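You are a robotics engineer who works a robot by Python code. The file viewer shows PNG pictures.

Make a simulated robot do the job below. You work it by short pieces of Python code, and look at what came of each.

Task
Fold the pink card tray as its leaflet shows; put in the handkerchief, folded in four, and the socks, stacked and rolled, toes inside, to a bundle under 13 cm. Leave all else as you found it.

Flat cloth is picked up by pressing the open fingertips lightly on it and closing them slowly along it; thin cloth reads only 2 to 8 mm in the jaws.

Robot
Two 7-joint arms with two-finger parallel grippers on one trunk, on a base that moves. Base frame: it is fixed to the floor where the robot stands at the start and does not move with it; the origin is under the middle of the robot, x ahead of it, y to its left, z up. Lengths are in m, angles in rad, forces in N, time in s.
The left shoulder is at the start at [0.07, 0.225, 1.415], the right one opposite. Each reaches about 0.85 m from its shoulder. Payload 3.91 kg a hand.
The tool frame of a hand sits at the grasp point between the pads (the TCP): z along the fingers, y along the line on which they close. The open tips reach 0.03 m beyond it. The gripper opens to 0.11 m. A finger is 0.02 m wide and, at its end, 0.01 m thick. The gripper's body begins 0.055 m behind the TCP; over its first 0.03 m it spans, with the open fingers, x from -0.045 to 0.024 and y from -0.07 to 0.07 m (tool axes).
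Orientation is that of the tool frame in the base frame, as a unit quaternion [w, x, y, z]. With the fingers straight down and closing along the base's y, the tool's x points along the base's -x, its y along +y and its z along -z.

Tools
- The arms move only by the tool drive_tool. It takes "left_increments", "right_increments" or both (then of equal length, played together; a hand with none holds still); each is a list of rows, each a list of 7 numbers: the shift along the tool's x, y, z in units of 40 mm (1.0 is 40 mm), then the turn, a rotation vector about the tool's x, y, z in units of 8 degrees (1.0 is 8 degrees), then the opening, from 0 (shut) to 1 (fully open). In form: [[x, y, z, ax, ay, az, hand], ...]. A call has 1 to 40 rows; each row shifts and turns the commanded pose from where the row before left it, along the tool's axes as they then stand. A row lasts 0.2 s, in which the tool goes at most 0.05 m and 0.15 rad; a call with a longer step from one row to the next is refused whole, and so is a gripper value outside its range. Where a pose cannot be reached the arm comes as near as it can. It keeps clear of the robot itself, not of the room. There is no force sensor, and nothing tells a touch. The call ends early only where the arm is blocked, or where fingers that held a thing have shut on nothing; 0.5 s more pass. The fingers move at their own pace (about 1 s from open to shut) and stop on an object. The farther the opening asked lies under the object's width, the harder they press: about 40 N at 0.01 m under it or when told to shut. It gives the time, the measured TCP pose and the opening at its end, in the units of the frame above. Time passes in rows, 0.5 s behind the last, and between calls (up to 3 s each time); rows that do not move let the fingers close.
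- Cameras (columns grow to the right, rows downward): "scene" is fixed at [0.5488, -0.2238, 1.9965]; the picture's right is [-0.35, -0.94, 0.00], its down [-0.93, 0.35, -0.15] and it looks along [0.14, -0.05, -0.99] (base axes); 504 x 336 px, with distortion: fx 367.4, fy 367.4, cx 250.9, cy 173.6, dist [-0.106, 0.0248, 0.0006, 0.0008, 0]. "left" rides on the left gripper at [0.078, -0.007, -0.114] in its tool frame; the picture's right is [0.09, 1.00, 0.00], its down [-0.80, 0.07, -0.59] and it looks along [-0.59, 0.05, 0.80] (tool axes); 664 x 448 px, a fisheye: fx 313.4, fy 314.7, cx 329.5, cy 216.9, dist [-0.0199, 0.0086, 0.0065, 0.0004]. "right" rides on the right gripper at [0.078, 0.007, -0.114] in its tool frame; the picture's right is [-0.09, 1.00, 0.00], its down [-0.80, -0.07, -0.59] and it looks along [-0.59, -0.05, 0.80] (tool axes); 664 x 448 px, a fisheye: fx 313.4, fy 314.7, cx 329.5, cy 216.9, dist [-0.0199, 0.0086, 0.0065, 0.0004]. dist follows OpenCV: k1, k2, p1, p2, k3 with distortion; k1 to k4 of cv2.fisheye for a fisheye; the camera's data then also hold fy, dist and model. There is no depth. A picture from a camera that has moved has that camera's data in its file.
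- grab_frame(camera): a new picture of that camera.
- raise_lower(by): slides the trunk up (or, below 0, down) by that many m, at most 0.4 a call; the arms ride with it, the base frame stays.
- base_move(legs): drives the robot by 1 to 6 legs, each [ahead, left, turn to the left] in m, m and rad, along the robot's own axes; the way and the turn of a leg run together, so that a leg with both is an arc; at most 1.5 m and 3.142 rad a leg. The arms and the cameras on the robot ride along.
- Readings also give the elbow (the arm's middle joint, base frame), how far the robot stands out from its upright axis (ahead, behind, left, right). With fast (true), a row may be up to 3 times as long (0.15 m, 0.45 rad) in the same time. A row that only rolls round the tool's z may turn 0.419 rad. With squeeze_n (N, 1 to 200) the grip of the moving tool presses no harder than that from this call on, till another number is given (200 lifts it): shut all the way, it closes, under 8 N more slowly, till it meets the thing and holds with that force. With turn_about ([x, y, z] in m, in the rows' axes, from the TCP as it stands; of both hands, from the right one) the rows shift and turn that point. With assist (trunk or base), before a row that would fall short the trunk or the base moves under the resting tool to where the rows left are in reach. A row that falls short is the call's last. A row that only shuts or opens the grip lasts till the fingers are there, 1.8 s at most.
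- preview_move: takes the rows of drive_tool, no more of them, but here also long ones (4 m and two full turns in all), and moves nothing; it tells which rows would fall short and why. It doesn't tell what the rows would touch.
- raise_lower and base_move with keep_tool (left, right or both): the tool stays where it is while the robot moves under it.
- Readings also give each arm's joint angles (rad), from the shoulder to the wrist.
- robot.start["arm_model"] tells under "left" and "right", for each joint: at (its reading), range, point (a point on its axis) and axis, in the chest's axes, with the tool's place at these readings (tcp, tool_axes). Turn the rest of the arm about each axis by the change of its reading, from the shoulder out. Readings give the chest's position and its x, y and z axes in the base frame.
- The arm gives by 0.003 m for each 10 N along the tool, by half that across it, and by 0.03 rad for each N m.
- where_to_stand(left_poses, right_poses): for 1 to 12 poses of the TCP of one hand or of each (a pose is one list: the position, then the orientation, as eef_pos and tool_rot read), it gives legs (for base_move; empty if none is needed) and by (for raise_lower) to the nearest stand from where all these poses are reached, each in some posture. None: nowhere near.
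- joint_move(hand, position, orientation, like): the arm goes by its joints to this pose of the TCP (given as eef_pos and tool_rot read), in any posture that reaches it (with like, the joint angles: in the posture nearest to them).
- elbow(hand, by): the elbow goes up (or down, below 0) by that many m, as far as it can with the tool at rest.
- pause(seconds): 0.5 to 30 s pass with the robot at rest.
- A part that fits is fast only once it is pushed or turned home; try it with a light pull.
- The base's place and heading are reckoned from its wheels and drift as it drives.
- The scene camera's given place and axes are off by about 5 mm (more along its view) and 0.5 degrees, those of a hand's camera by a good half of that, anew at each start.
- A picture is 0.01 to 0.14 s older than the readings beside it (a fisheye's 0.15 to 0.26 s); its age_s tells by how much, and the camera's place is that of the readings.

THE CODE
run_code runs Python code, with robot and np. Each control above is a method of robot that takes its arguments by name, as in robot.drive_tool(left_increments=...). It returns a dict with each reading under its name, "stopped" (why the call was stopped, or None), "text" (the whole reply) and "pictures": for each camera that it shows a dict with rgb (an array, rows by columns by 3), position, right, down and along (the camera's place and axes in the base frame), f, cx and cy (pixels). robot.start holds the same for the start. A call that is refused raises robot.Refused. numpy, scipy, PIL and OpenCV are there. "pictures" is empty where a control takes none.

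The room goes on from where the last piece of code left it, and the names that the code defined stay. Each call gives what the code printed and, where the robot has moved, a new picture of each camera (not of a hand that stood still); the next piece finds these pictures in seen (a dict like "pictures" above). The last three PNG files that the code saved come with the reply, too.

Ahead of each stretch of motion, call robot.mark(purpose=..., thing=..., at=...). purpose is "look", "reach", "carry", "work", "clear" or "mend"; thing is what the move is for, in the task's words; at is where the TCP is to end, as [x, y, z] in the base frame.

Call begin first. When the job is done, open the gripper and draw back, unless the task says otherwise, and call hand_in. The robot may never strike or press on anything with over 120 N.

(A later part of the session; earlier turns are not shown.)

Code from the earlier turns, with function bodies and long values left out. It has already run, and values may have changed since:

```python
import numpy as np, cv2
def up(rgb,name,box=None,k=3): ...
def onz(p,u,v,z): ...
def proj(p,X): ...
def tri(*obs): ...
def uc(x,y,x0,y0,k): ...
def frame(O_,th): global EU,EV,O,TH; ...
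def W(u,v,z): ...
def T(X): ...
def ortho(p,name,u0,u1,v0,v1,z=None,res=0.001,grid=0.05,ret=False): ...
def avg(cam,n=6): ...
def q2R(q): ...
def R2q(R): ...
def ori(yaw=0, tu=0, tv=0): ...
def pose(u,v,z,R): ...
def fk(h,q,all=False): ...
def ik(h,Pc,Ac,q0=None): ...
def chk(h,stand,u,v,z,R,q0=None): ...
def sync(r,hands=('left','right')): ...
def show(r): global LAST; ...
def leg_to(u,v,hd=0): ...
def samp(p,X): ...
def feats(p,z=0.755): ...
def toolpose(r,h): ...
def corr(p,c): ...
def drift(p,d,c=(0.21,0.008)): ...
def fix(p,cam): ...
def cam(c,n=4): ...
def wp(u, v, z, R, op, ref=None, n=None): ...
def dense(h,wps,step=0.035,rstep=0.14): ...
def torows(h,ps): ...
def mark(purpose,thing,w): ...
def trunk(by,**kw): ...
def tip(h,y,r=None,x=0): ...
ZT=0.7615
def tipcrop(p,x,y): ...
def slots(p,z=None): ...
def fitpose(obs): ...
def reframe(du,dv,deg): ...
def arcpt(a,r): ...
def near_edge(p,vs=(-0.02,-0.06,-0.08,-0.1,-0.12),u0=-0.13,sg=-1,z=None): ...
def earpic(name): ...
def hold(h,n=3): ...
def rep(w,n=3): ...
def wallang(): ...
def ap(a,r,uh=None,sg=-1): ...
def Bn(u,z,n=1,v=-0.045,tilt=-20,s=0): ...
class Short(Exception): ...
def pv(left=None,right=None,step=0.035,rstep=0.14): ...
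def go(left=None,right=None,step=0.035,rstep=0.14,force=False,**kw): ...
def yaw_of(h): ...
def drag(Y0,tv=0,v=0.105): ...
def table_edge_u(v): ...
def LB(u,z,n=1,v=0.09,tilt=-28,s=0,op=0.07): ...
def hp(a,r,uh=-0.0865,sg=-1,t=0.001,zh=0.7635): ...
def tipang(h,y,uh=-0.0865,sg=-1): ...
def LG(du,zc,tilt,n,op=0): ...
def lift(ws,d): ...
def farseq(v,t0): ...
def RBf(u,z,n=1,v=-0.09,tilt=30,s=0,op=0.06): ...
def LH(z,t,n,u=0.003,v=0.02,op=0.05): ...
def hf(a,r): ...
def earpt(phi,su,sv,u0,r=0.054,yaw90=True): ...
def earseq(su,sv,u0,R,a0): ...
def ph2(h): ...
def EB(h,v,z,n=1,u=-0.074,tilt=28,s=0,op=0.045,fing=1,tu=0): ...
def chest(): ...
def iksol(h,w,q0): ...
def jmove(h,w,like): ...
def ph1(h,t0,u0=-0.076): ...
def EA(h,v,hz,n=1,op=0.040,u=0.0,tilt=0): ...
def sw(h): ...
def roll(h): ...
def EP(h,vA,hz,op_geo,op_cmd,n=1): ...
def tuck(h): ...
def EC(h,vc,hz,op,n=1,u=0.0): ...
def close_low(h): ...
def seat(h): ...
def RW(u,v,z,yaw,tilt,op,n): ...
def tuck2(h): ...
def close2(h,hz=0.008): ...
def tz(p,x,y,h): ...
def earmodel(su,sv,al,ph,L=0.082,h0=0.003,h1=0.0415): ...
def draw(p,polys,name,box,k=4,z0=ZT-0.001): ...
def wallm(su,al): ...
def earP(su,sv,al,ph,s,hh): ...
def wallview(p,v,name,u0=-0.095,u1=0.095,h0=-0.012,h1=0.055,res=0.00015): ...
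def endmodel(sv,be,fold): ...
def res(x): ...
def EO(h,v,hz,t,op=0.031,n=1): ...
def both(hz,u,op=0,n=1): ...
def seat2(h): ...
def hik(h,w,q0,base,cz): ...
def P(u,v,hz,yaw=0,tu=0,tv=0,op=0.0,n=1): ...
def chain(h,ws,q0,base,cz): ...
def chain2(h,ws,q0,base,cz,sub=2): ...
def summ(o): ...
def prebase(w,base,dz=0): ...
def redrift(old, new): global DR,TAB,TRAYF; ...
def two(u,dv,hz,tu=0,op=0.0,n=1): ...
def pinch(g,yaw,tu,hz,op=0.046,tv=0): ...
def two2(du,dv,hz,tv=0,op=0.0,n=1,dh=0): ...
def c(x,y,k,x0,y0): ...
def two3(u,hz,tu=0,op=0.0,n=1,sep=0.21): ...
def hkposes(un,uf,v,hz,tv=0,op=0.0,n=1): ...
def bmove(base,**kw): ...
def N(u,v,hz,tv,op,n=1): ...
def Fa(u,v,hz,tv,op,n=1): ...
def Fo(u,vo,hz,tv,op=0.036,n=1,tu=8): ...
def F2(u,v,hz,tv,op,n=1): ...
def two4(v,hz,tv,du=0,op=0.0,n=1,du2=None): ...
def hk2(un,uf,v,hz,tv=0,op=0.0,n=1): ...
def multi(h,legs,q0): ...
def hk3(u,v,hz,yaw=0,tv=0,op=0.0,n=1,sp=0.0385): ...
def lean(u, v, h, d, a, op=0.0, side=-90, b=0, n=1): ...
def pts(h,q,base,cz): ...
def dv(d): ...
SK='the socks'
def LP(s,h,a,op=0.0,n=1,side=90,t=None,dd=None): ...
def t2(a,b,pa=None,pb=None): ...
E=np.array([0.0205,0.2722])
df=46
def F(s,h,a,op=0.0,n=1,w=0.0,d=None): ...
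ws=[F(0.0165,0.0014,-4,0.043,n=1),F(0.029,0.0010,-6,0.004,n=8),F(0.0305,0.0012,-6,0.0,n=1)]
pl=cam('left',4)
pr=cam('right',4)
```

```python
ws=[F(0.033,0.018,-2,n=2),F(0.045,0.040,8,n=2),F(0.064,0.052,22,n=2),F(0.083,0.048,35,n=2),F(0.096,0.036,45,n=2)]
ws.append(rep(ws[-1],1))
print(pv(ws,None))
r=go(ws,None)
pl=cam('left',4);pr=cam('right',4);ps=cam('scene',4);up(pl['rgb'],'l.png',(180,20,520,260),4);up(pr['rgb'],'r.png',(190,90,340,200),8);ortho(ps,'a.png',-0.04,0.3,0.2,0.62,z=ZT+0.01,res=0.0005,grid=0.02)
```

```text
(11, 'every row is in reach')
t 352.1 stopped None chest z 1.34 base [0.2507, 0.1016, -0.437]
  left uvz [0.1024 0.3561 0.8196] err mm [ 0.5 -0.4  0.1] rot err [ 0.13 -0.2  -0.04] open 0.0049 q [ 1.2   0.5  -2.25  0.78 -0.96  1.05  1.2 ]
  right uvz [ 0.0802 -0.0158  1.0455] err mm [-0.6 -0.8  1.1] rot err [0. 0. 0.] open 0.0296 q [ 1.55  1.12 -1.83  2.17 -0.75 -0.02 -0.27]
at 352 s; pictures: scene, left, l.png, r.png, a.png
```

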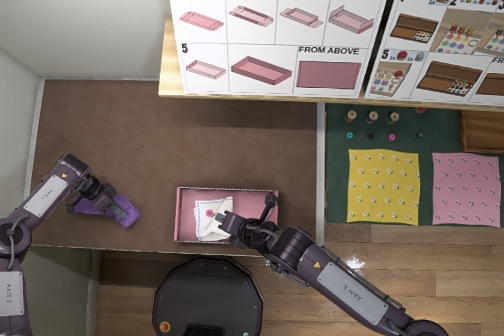

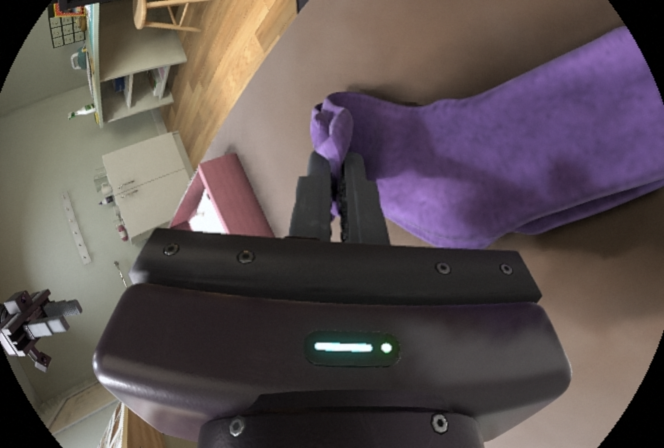

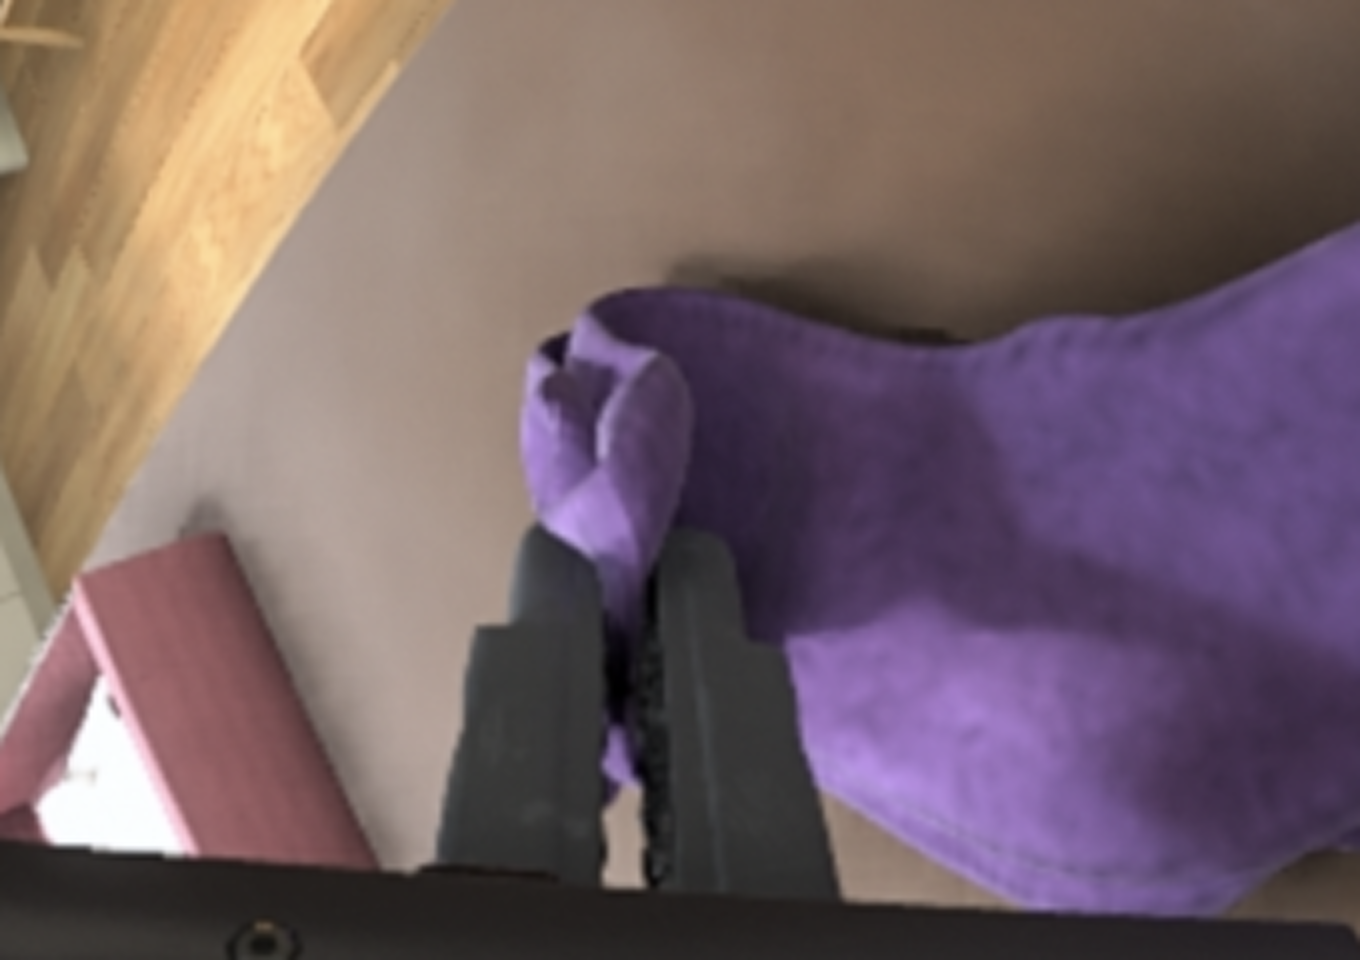

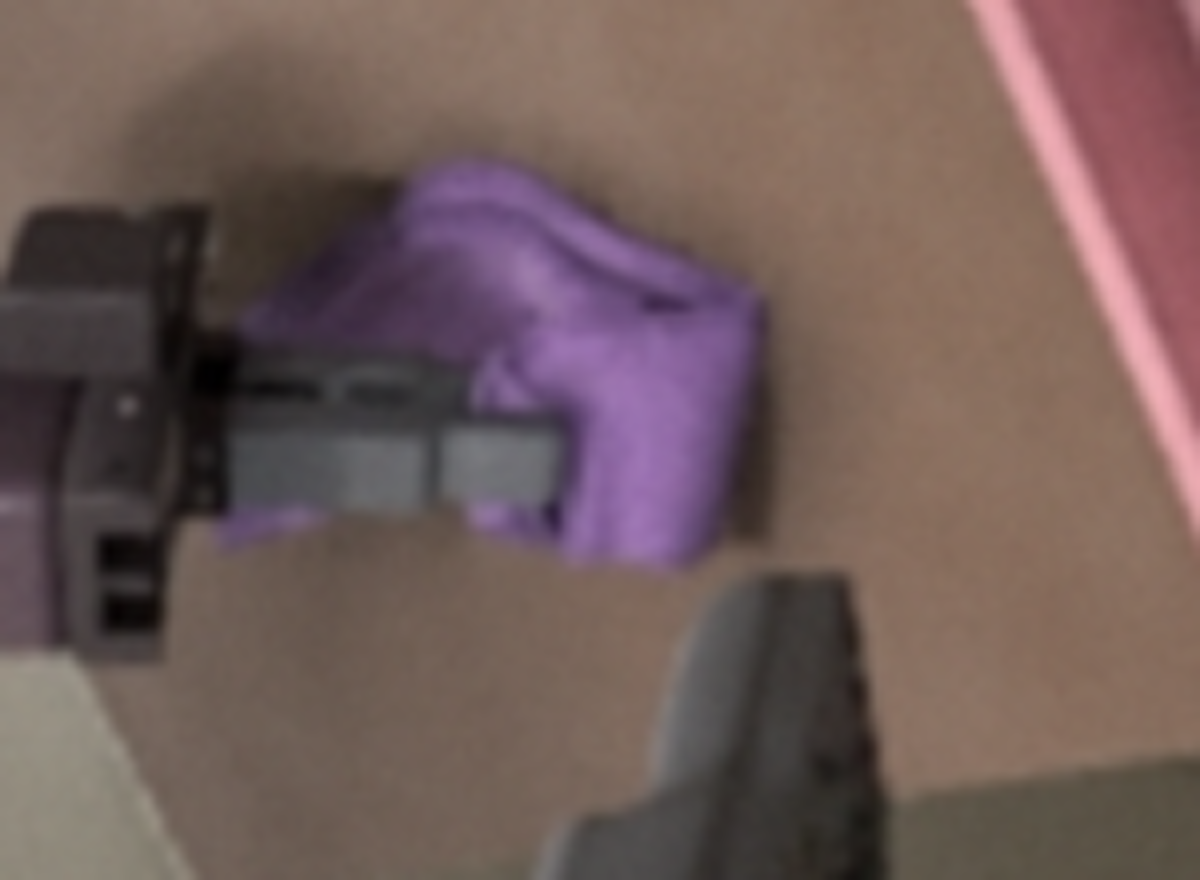

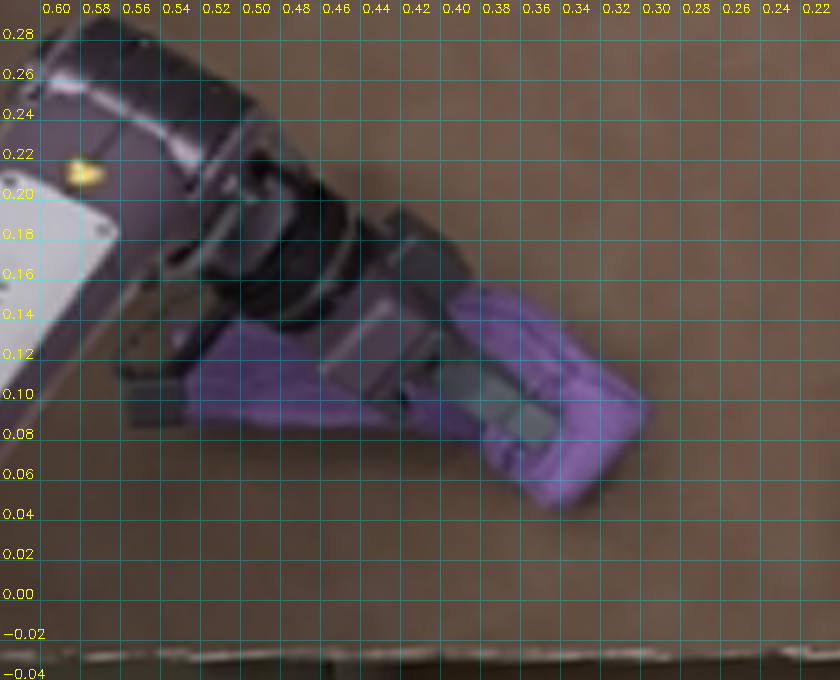

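```python
ws=[F(0.102,0.024,48,n=2),F(0.103,0.023,48,0.016,n=2),F(0.108,0.027,48,0.022,n=2),F(0.122,0.039,46,0.024,n=2),F(0.132,0.062,34,0.035,n=2),F(0.115,0.078,16,0.045,n=2)]
ws.append(rep(ws[-1],1))
print(pv(ws,None))
r=go(ws,None)
pl=cam('left',4);pr=cam('right',4);ps=cam('scene',4);up(pl['rgb'],'l.png',(160,0,520,240),4);up(pr['rgb'],'r.png',(190,90,340,200),8);ortho(ps,'a.png',-0.04,0.3,0.2,0.62,z=ZT+0.01,res=0.0005,grid=0.02)
```

```text
(14, 'every row is in reach')
t 355.6 stopped None chest z 1.3406 base [0.2507, 0.1016, -0.437]
  left uvz [0.1059 0.3612 0.8694] err mm [-0.3  0.4  0.3] rot err [-0.09 -0.32  0.3 ] open 0.045 q [ 1.4   0.87 -2.06  1.51 -0.96  0.2   1.5 ]
  right uvz [ 0.0808 -0.0154  1.0453] err mm [-0.  -0.4  0.9] rot err [0. 0. 0.] open 0.0296 q [ 1.55  1.12 -1.83  2.17 -0.75 -0.02 -0.27]
at 356 s; pictures: scene, left, l.png, r.png, a.png
```

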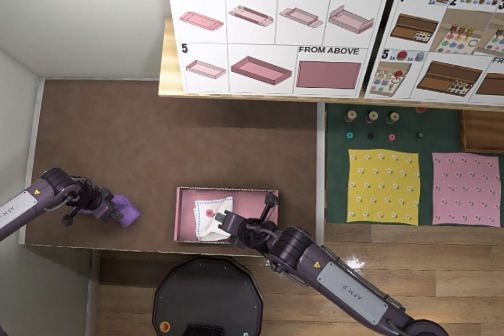

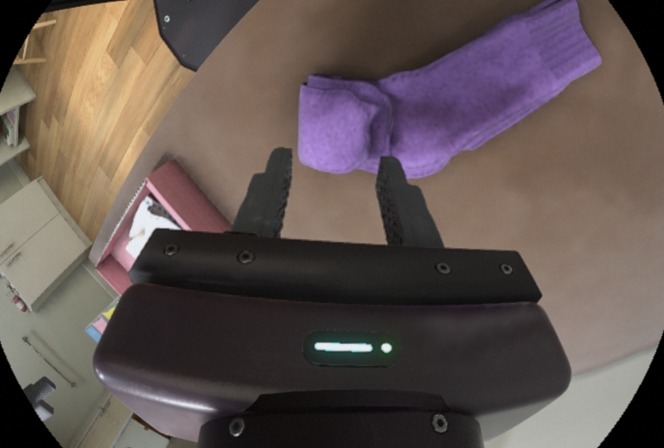

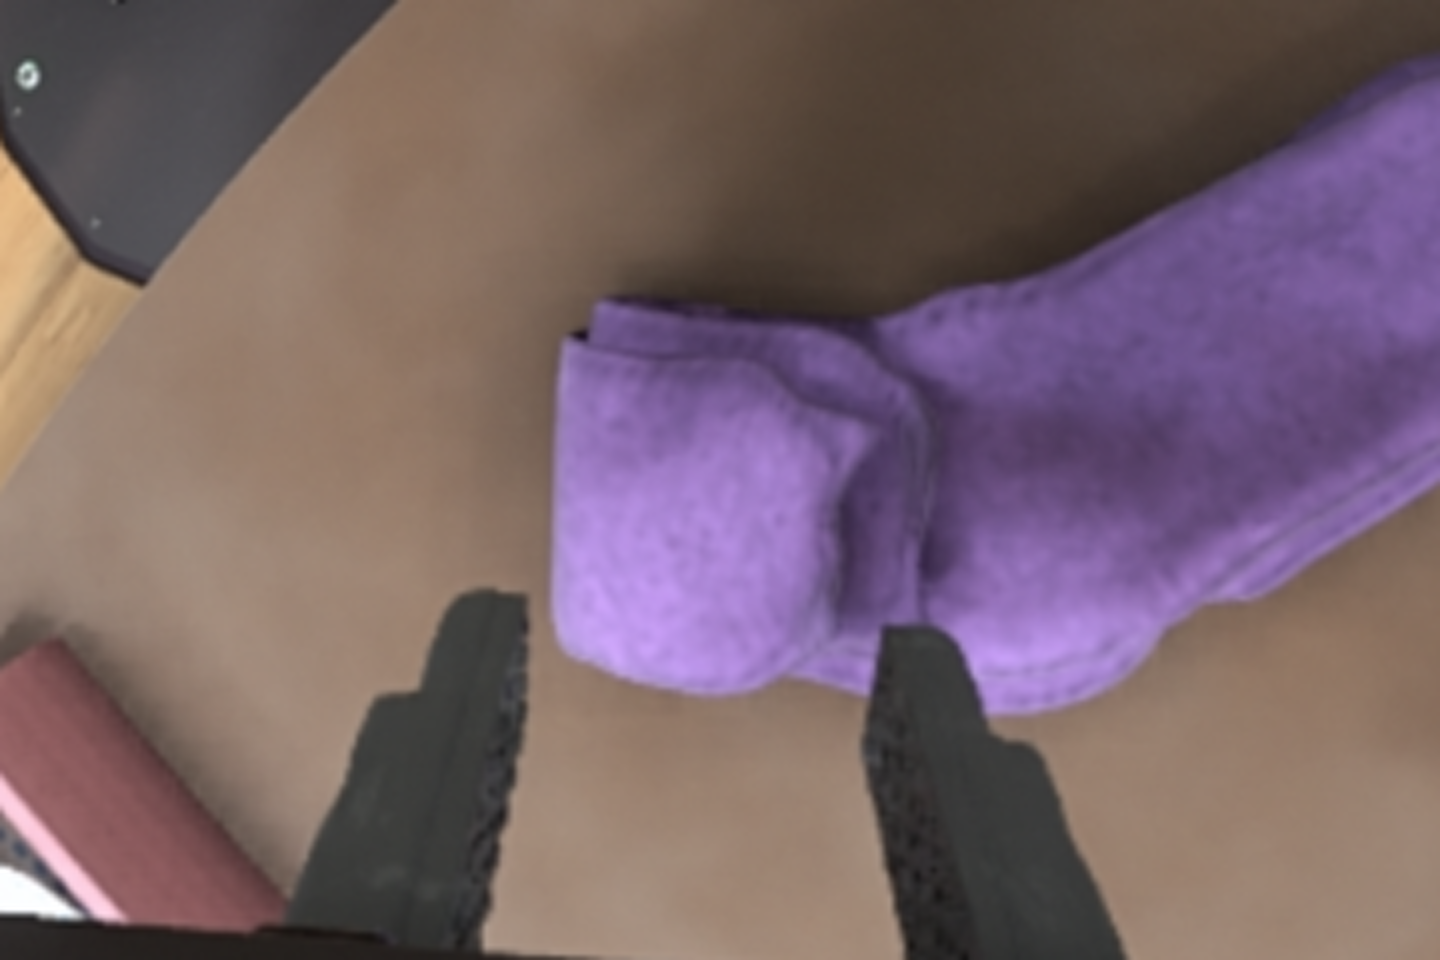

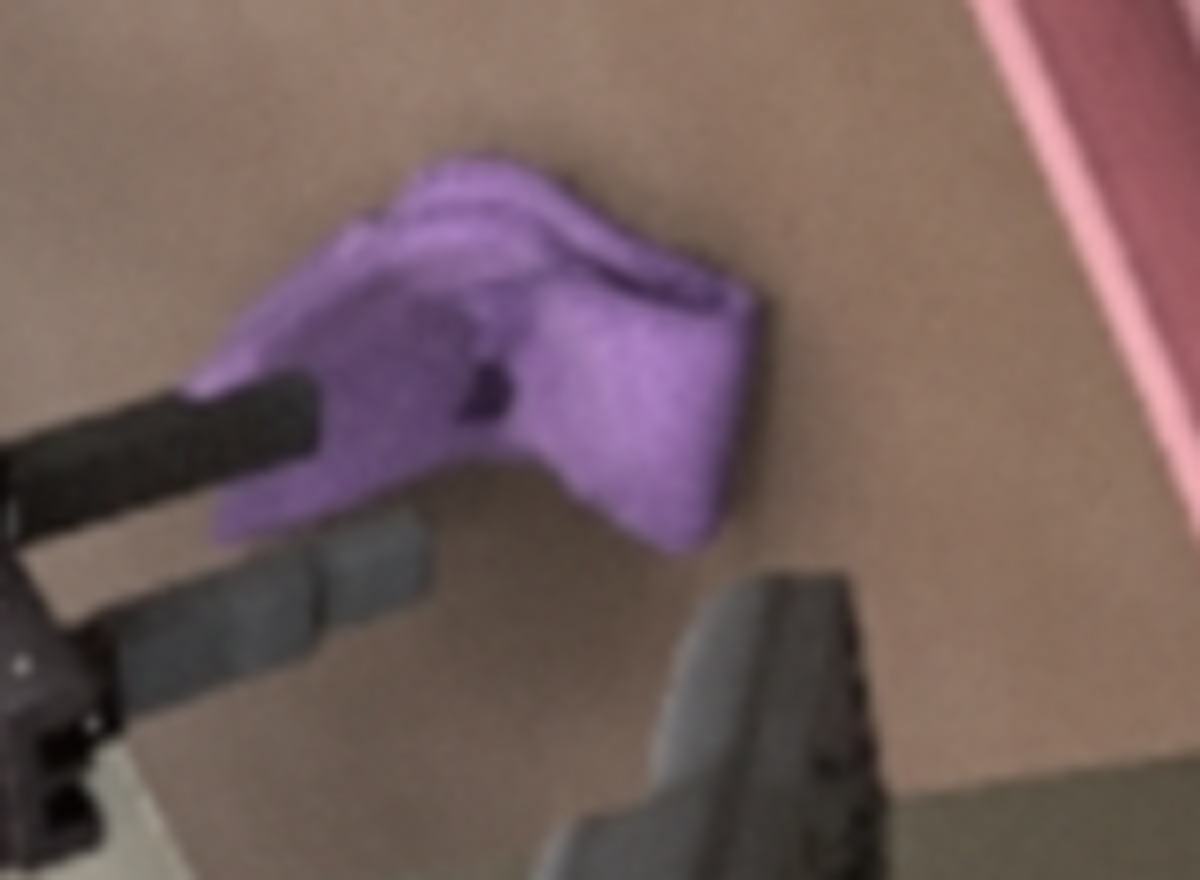

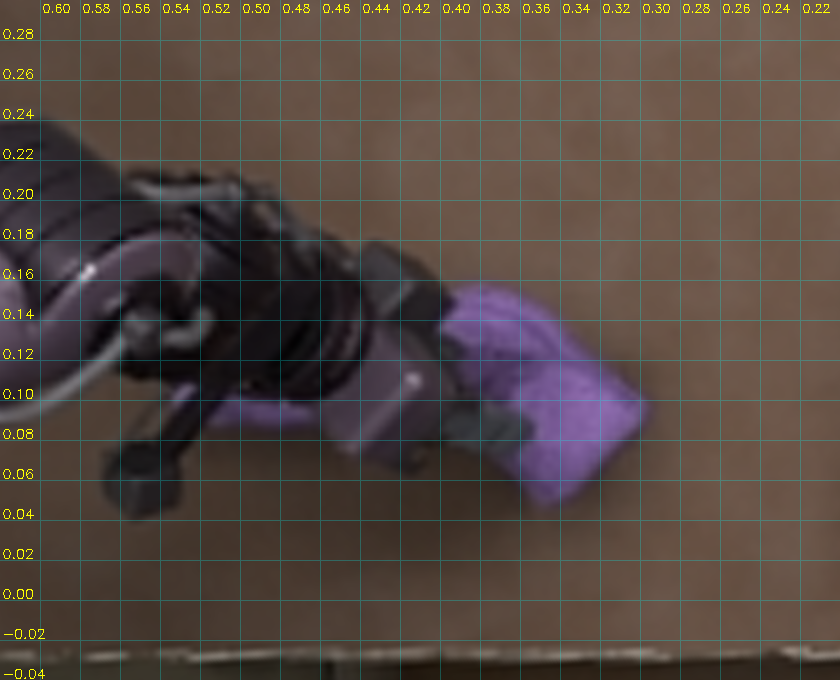

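```python
w2=-0.003
ws=[F(0.088,0.058,0,0.036,w=w2,n=2),F(0.079,0.028,-9,0.036,w=w2,n=2),F(0.0805,0.010,-9,0.036,w=w2,n=2),F(0.0805,0.0044,-9,0.036,w=w2,n=2)]
ws.append(rep(ws[-1],1))
mark('work',SK,lean(0.125,0.405,0.03,69,45))
r=go(ws,None)
print(tip('left',1),tip('left',-1))
pl=cam('left',4);pr=cam('right',4);up(pl['rgb'],'l.png',(220,40,520,240),4);up(pr['rgb'],'r.png',(190,90,340,200),8)
```

```text
t 357.4 stopped None chest z 1.341 base [0.2507, 0.1016, -0.437]
  left uvz [0.0749 0.3238 0.7973] err mm [-0.4 -0.9  1. ] rot err [ 0.29  0.06 -0.12] open 0.0359 q [ 1.25  0.68 -2.15  1.63 -0.83 -0.44  1.77]
  right uvz [ 0.0801 -0.0162  1.0455] err mm [-0.7 -1.2  1.1] rot err [0. 0. 0.] open 0.0296 q [ 1.55  1.12 -1.83  2.17 -0.75 -0.02 -0.27]
[0.0905 0.34   0.7705] [0.0658 0.3146 0.7648]
at 357 s; pictures: scene, left, l.png, r.png
```

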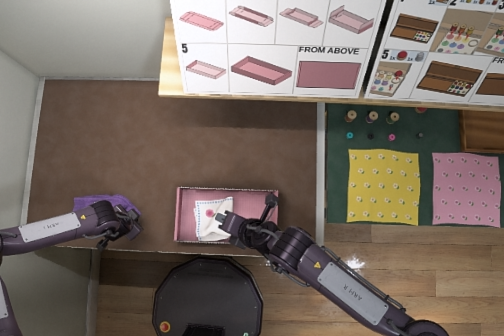

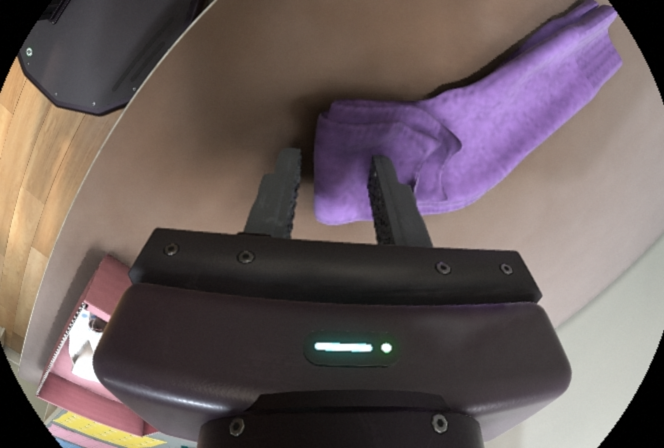

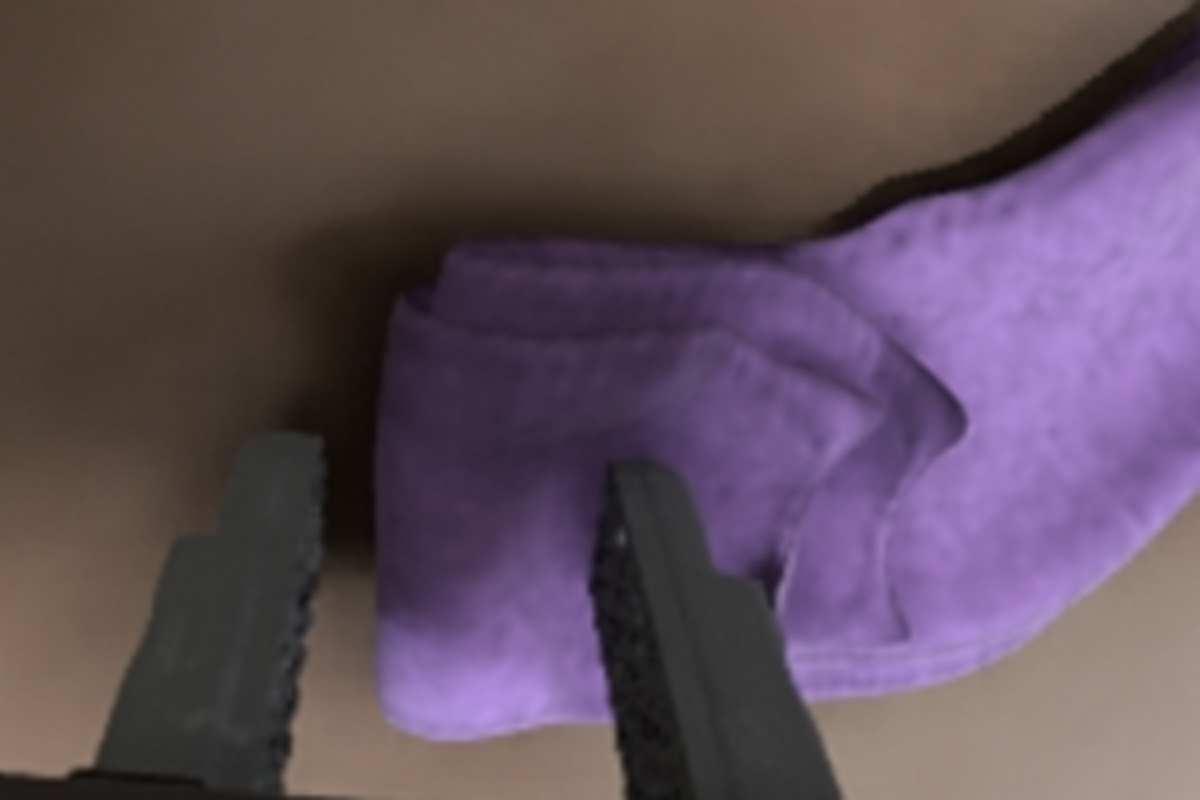

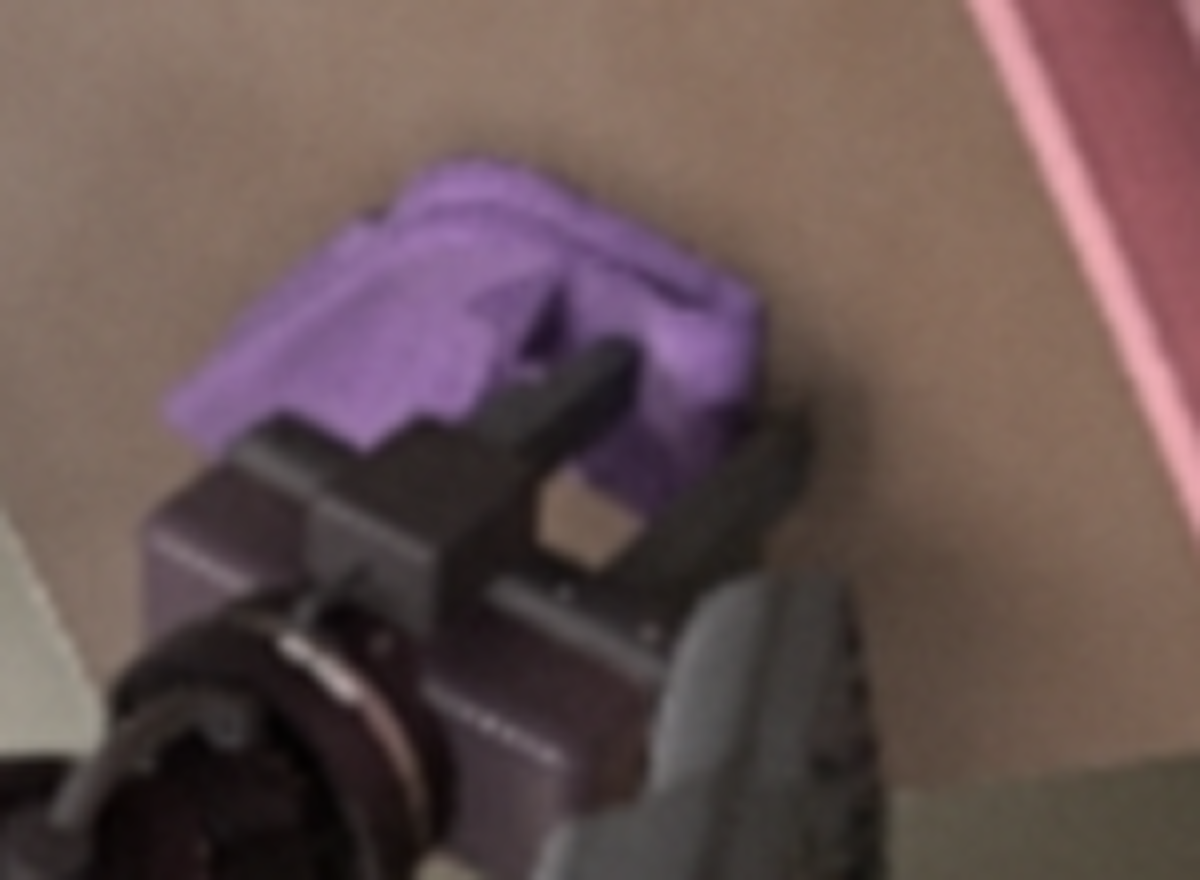

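```python
ws=[F(0.0805,0.0042,-9,0.032,w=w2,n=1),F(0.088,0.0045,-9,0.006,w=w2,n=6),F(0.089,0.005,-9,0.0,w=w2,n=1)]
ws.append(rep(ws[-1],2))
r=go(ws,None)
print(tip('left',1),tip('left',-1))
pl=cam('left',4);pr=cam('right',4);up(pl['rgb'],'l.png',(220,40,520,240),4);up(pr['rgb'],'r.png',(190,90,340,200),8)
```

```text
t 359.6 stopped None chest z 1.3409 base [0.2507, 0.1016, -0.437]
  left uvz [0.0808 0.3307 0.7984] err mm [-0.5 -0.   1.5] rot err [ 0.11 -0.26 -0.14] open 0.0052 q [ 1.26  0.69 -2.15  1.62 -0.82 -0.44  1.75]
  right uvz [ 0.0801 -0.0162  1.0455] err mm [-0.7 -1.2  1.1] rot err [0. 0. 0.] open 0.0296 q [ 1.55  1.12 -1.83  2.16 -0.75 -0.02 -0.27]
[0.086  0.336  0.7692] [0.0824 0.3323 0.7684]
at 360 s; pictures: scene, left, l.png, r.png
```

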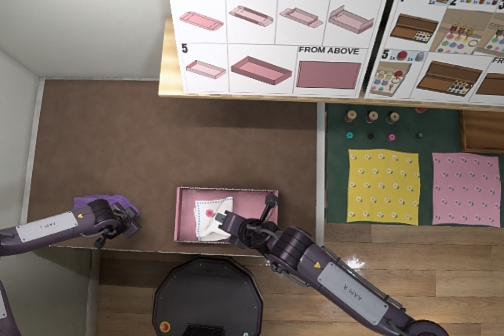

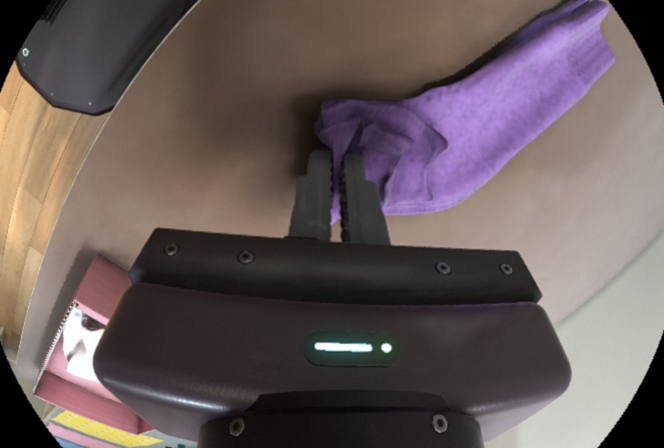

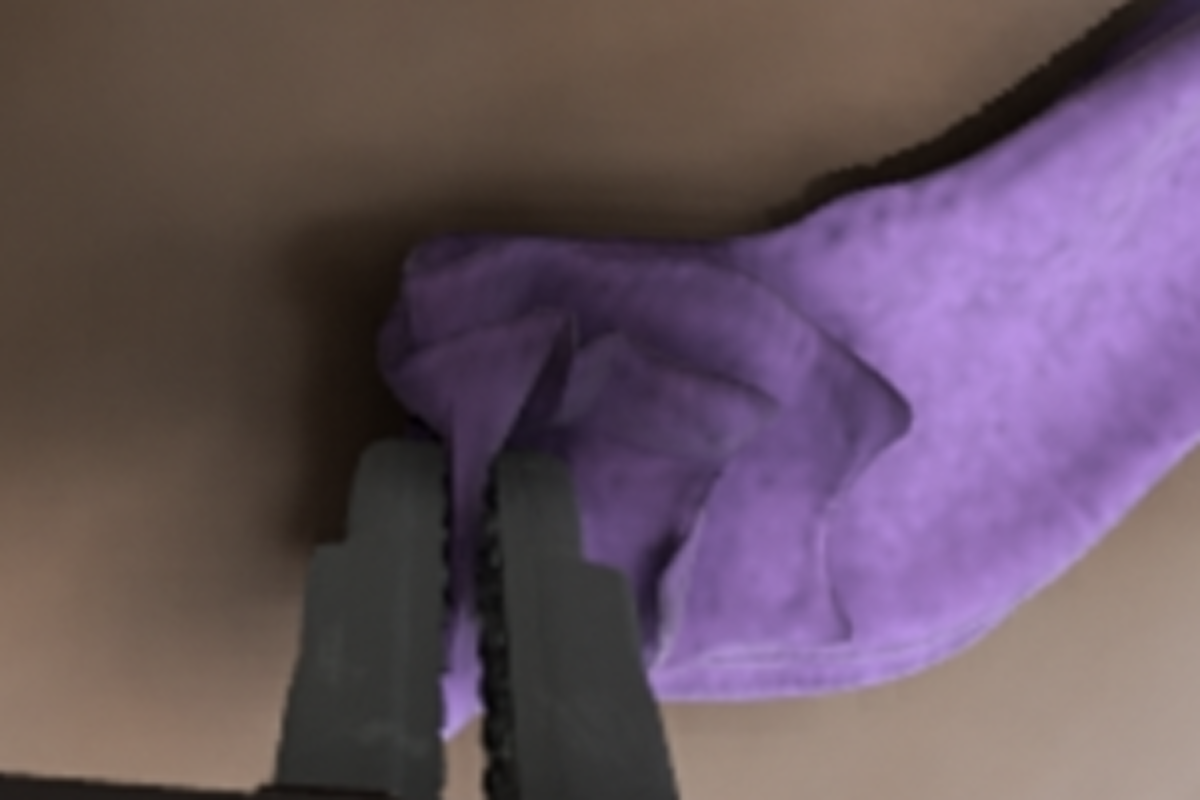

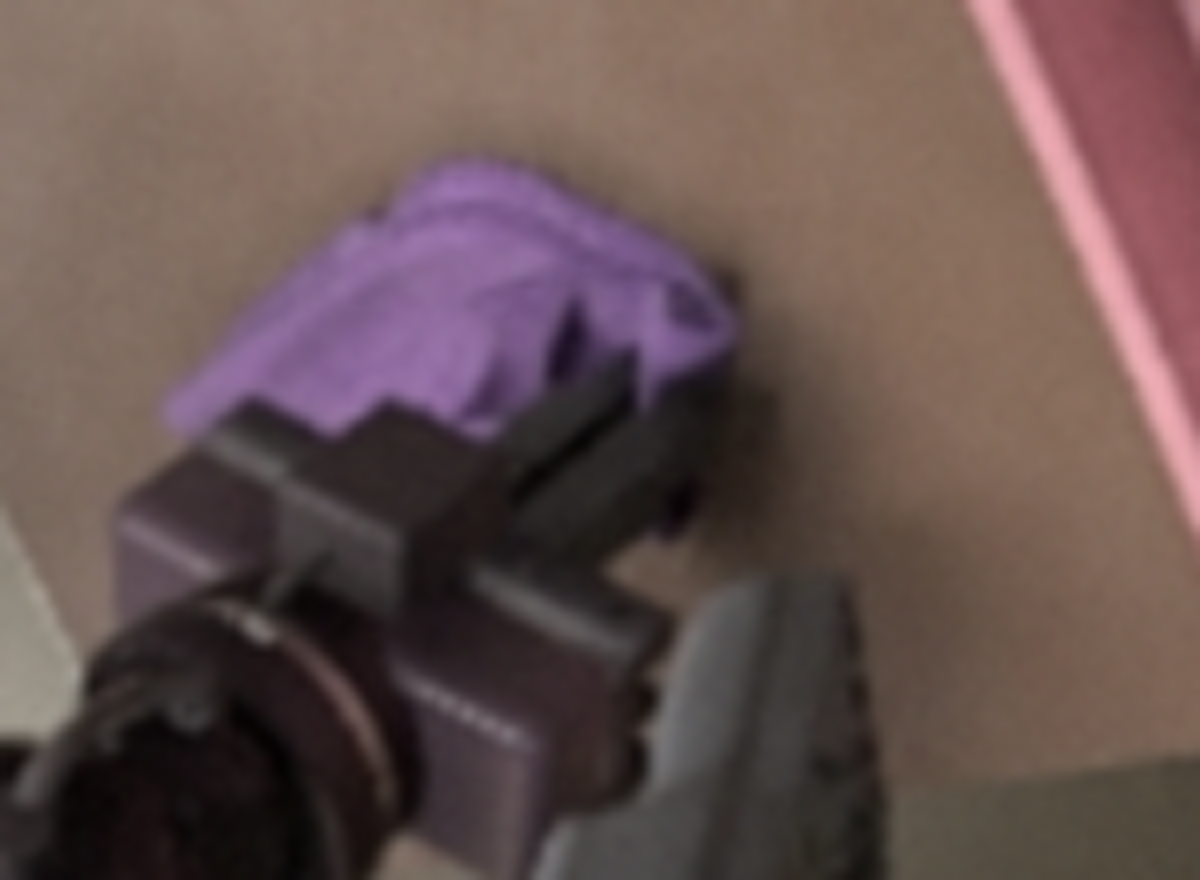

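```python
ws=[lean(0.086,0.337,0.025,47,-3,n=2),lean(0.097,0.350,0.048,51,8,n=2),lean(0.111,0.371,0.059,58,22,n=2)]
ws.append(rep(ws[-1],1))
r=go(ws,None)
pl=cam('left',4);pr=cam('right',4);up(pl['rgb'],'l.png',(220,20,520,220),4);up(pr['rgb'],'r.png',(190,90,340,200),8)
```

```text
t 361.5 stopped None chest z 1.3407 base [0.2507, 0.1016, -0.437]
  left uvz [0.1166 0.3807 0.8504] err mm [-0.4  0.2  1.3] rot err [ 0.18 -0.39 -0.05] open 0.0047 q [ 1.33  0.88 -2.04  1.36 -0.89  0.35  1.57]
  right uvz [ 0.08   -0.0157  1.0456] err mm [-0.8 -0.7  1.2] rot err [0. 0. 0.] open 0.0296 q [ 1.55  1.12 -1.83  2.17 -0.75 -0.02 -0.27]
at 362 s; pictures: scene, left, l.png, r.png
```

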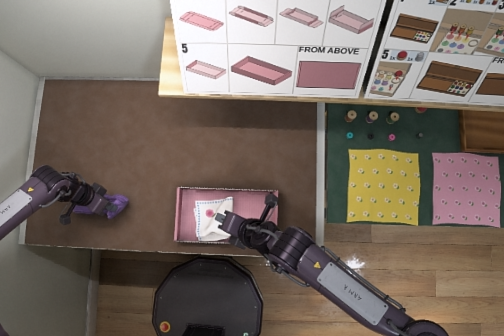

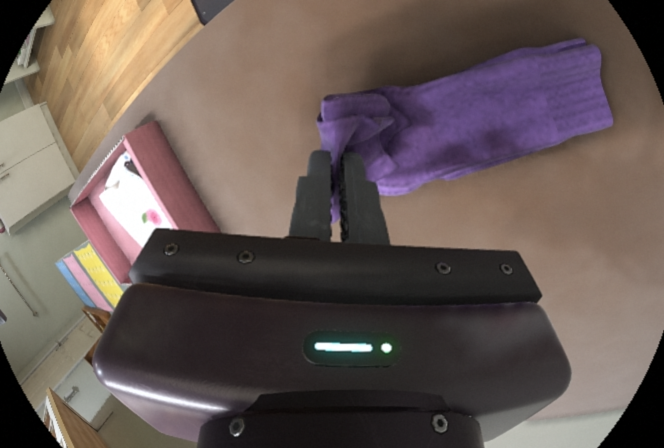

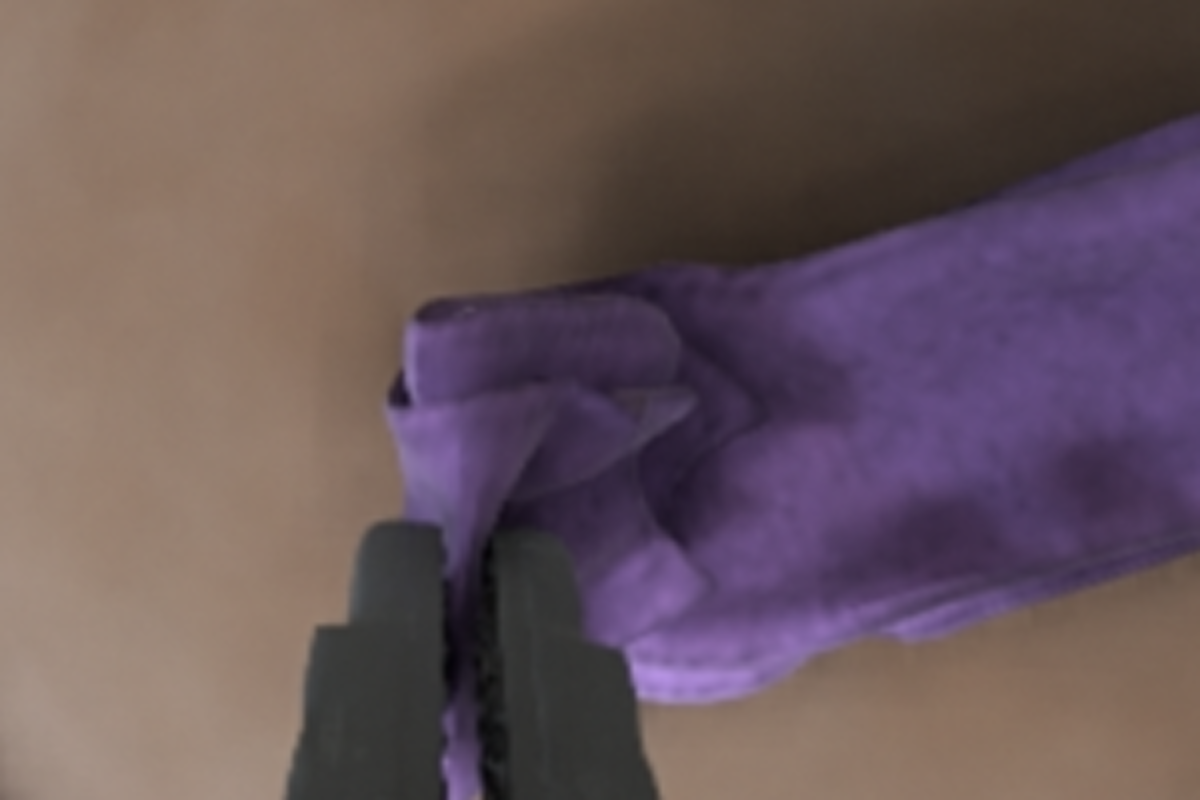

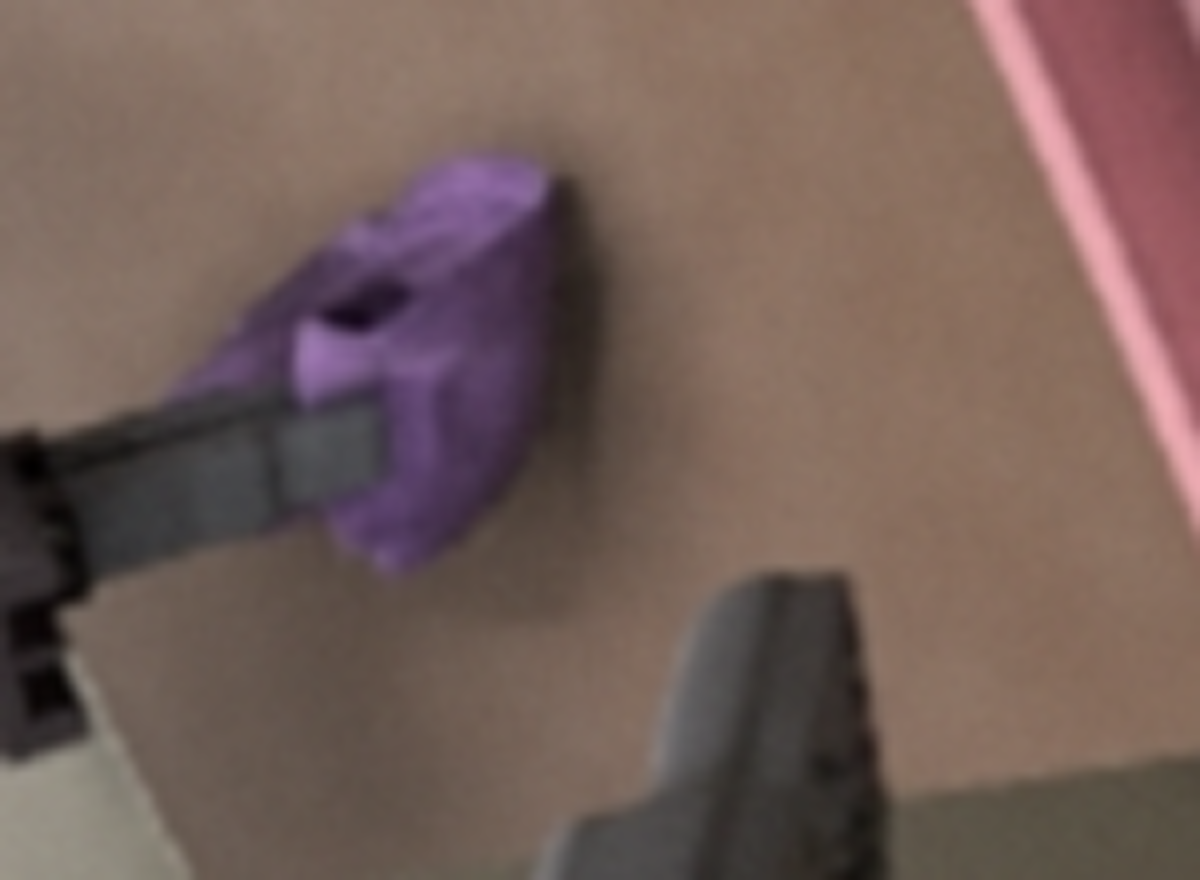

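```python
ws=[lean(0.119,0.395,0.064,66,33,n=2),lean(0.123,0.415,0.053,72,42,n=2),lean(0.123,0.416,0.036,73,47,n=2)]
ws.append(rep(ws[-1],1))
print(pv(ws,None))
r=go(ws,None);print(T(r['left_elbow']))
pl=cam('left',4);pr=cam('right',4);ps=cam('scene',4);up(pl['rgb'],'l.png',(220,20,520,220),4);up(pr['rgb'],'r.png',(190,90,340,200),8);ortho(ps,'a.png',-0.04,0.3,0.2,0.62,z=ZT+0.01,res=0.0005,grid=0.02)
```

```text
(7, 'every row is in reach')
t 363.1 stopped None chest z 1.3408 base [0.2507, 0.1016, -0.437]
  left uvz [0.1296 0.4379 0.8191] err mm [0.1 1.  0.3] rot err [-0.03 -0.05  0.19] open 0.0047 q [ 1.07  0.7  -2.07  0.66 -0.78  1.15  1.48]
  right uvz [ 0.0805 -0.0153  1.0455] err mm [-0.3 -0.3  1.1] rot err [-0.11 -0.   -0.01] open 0.0296 q [ 1.55  1.12 -1.83  2.17 -0.75 -0.02 -0.27]
[-0.0406  0.5078  1.218 ]
at 363 s; pictures: scene, left, l.png, r.png, a.png
```

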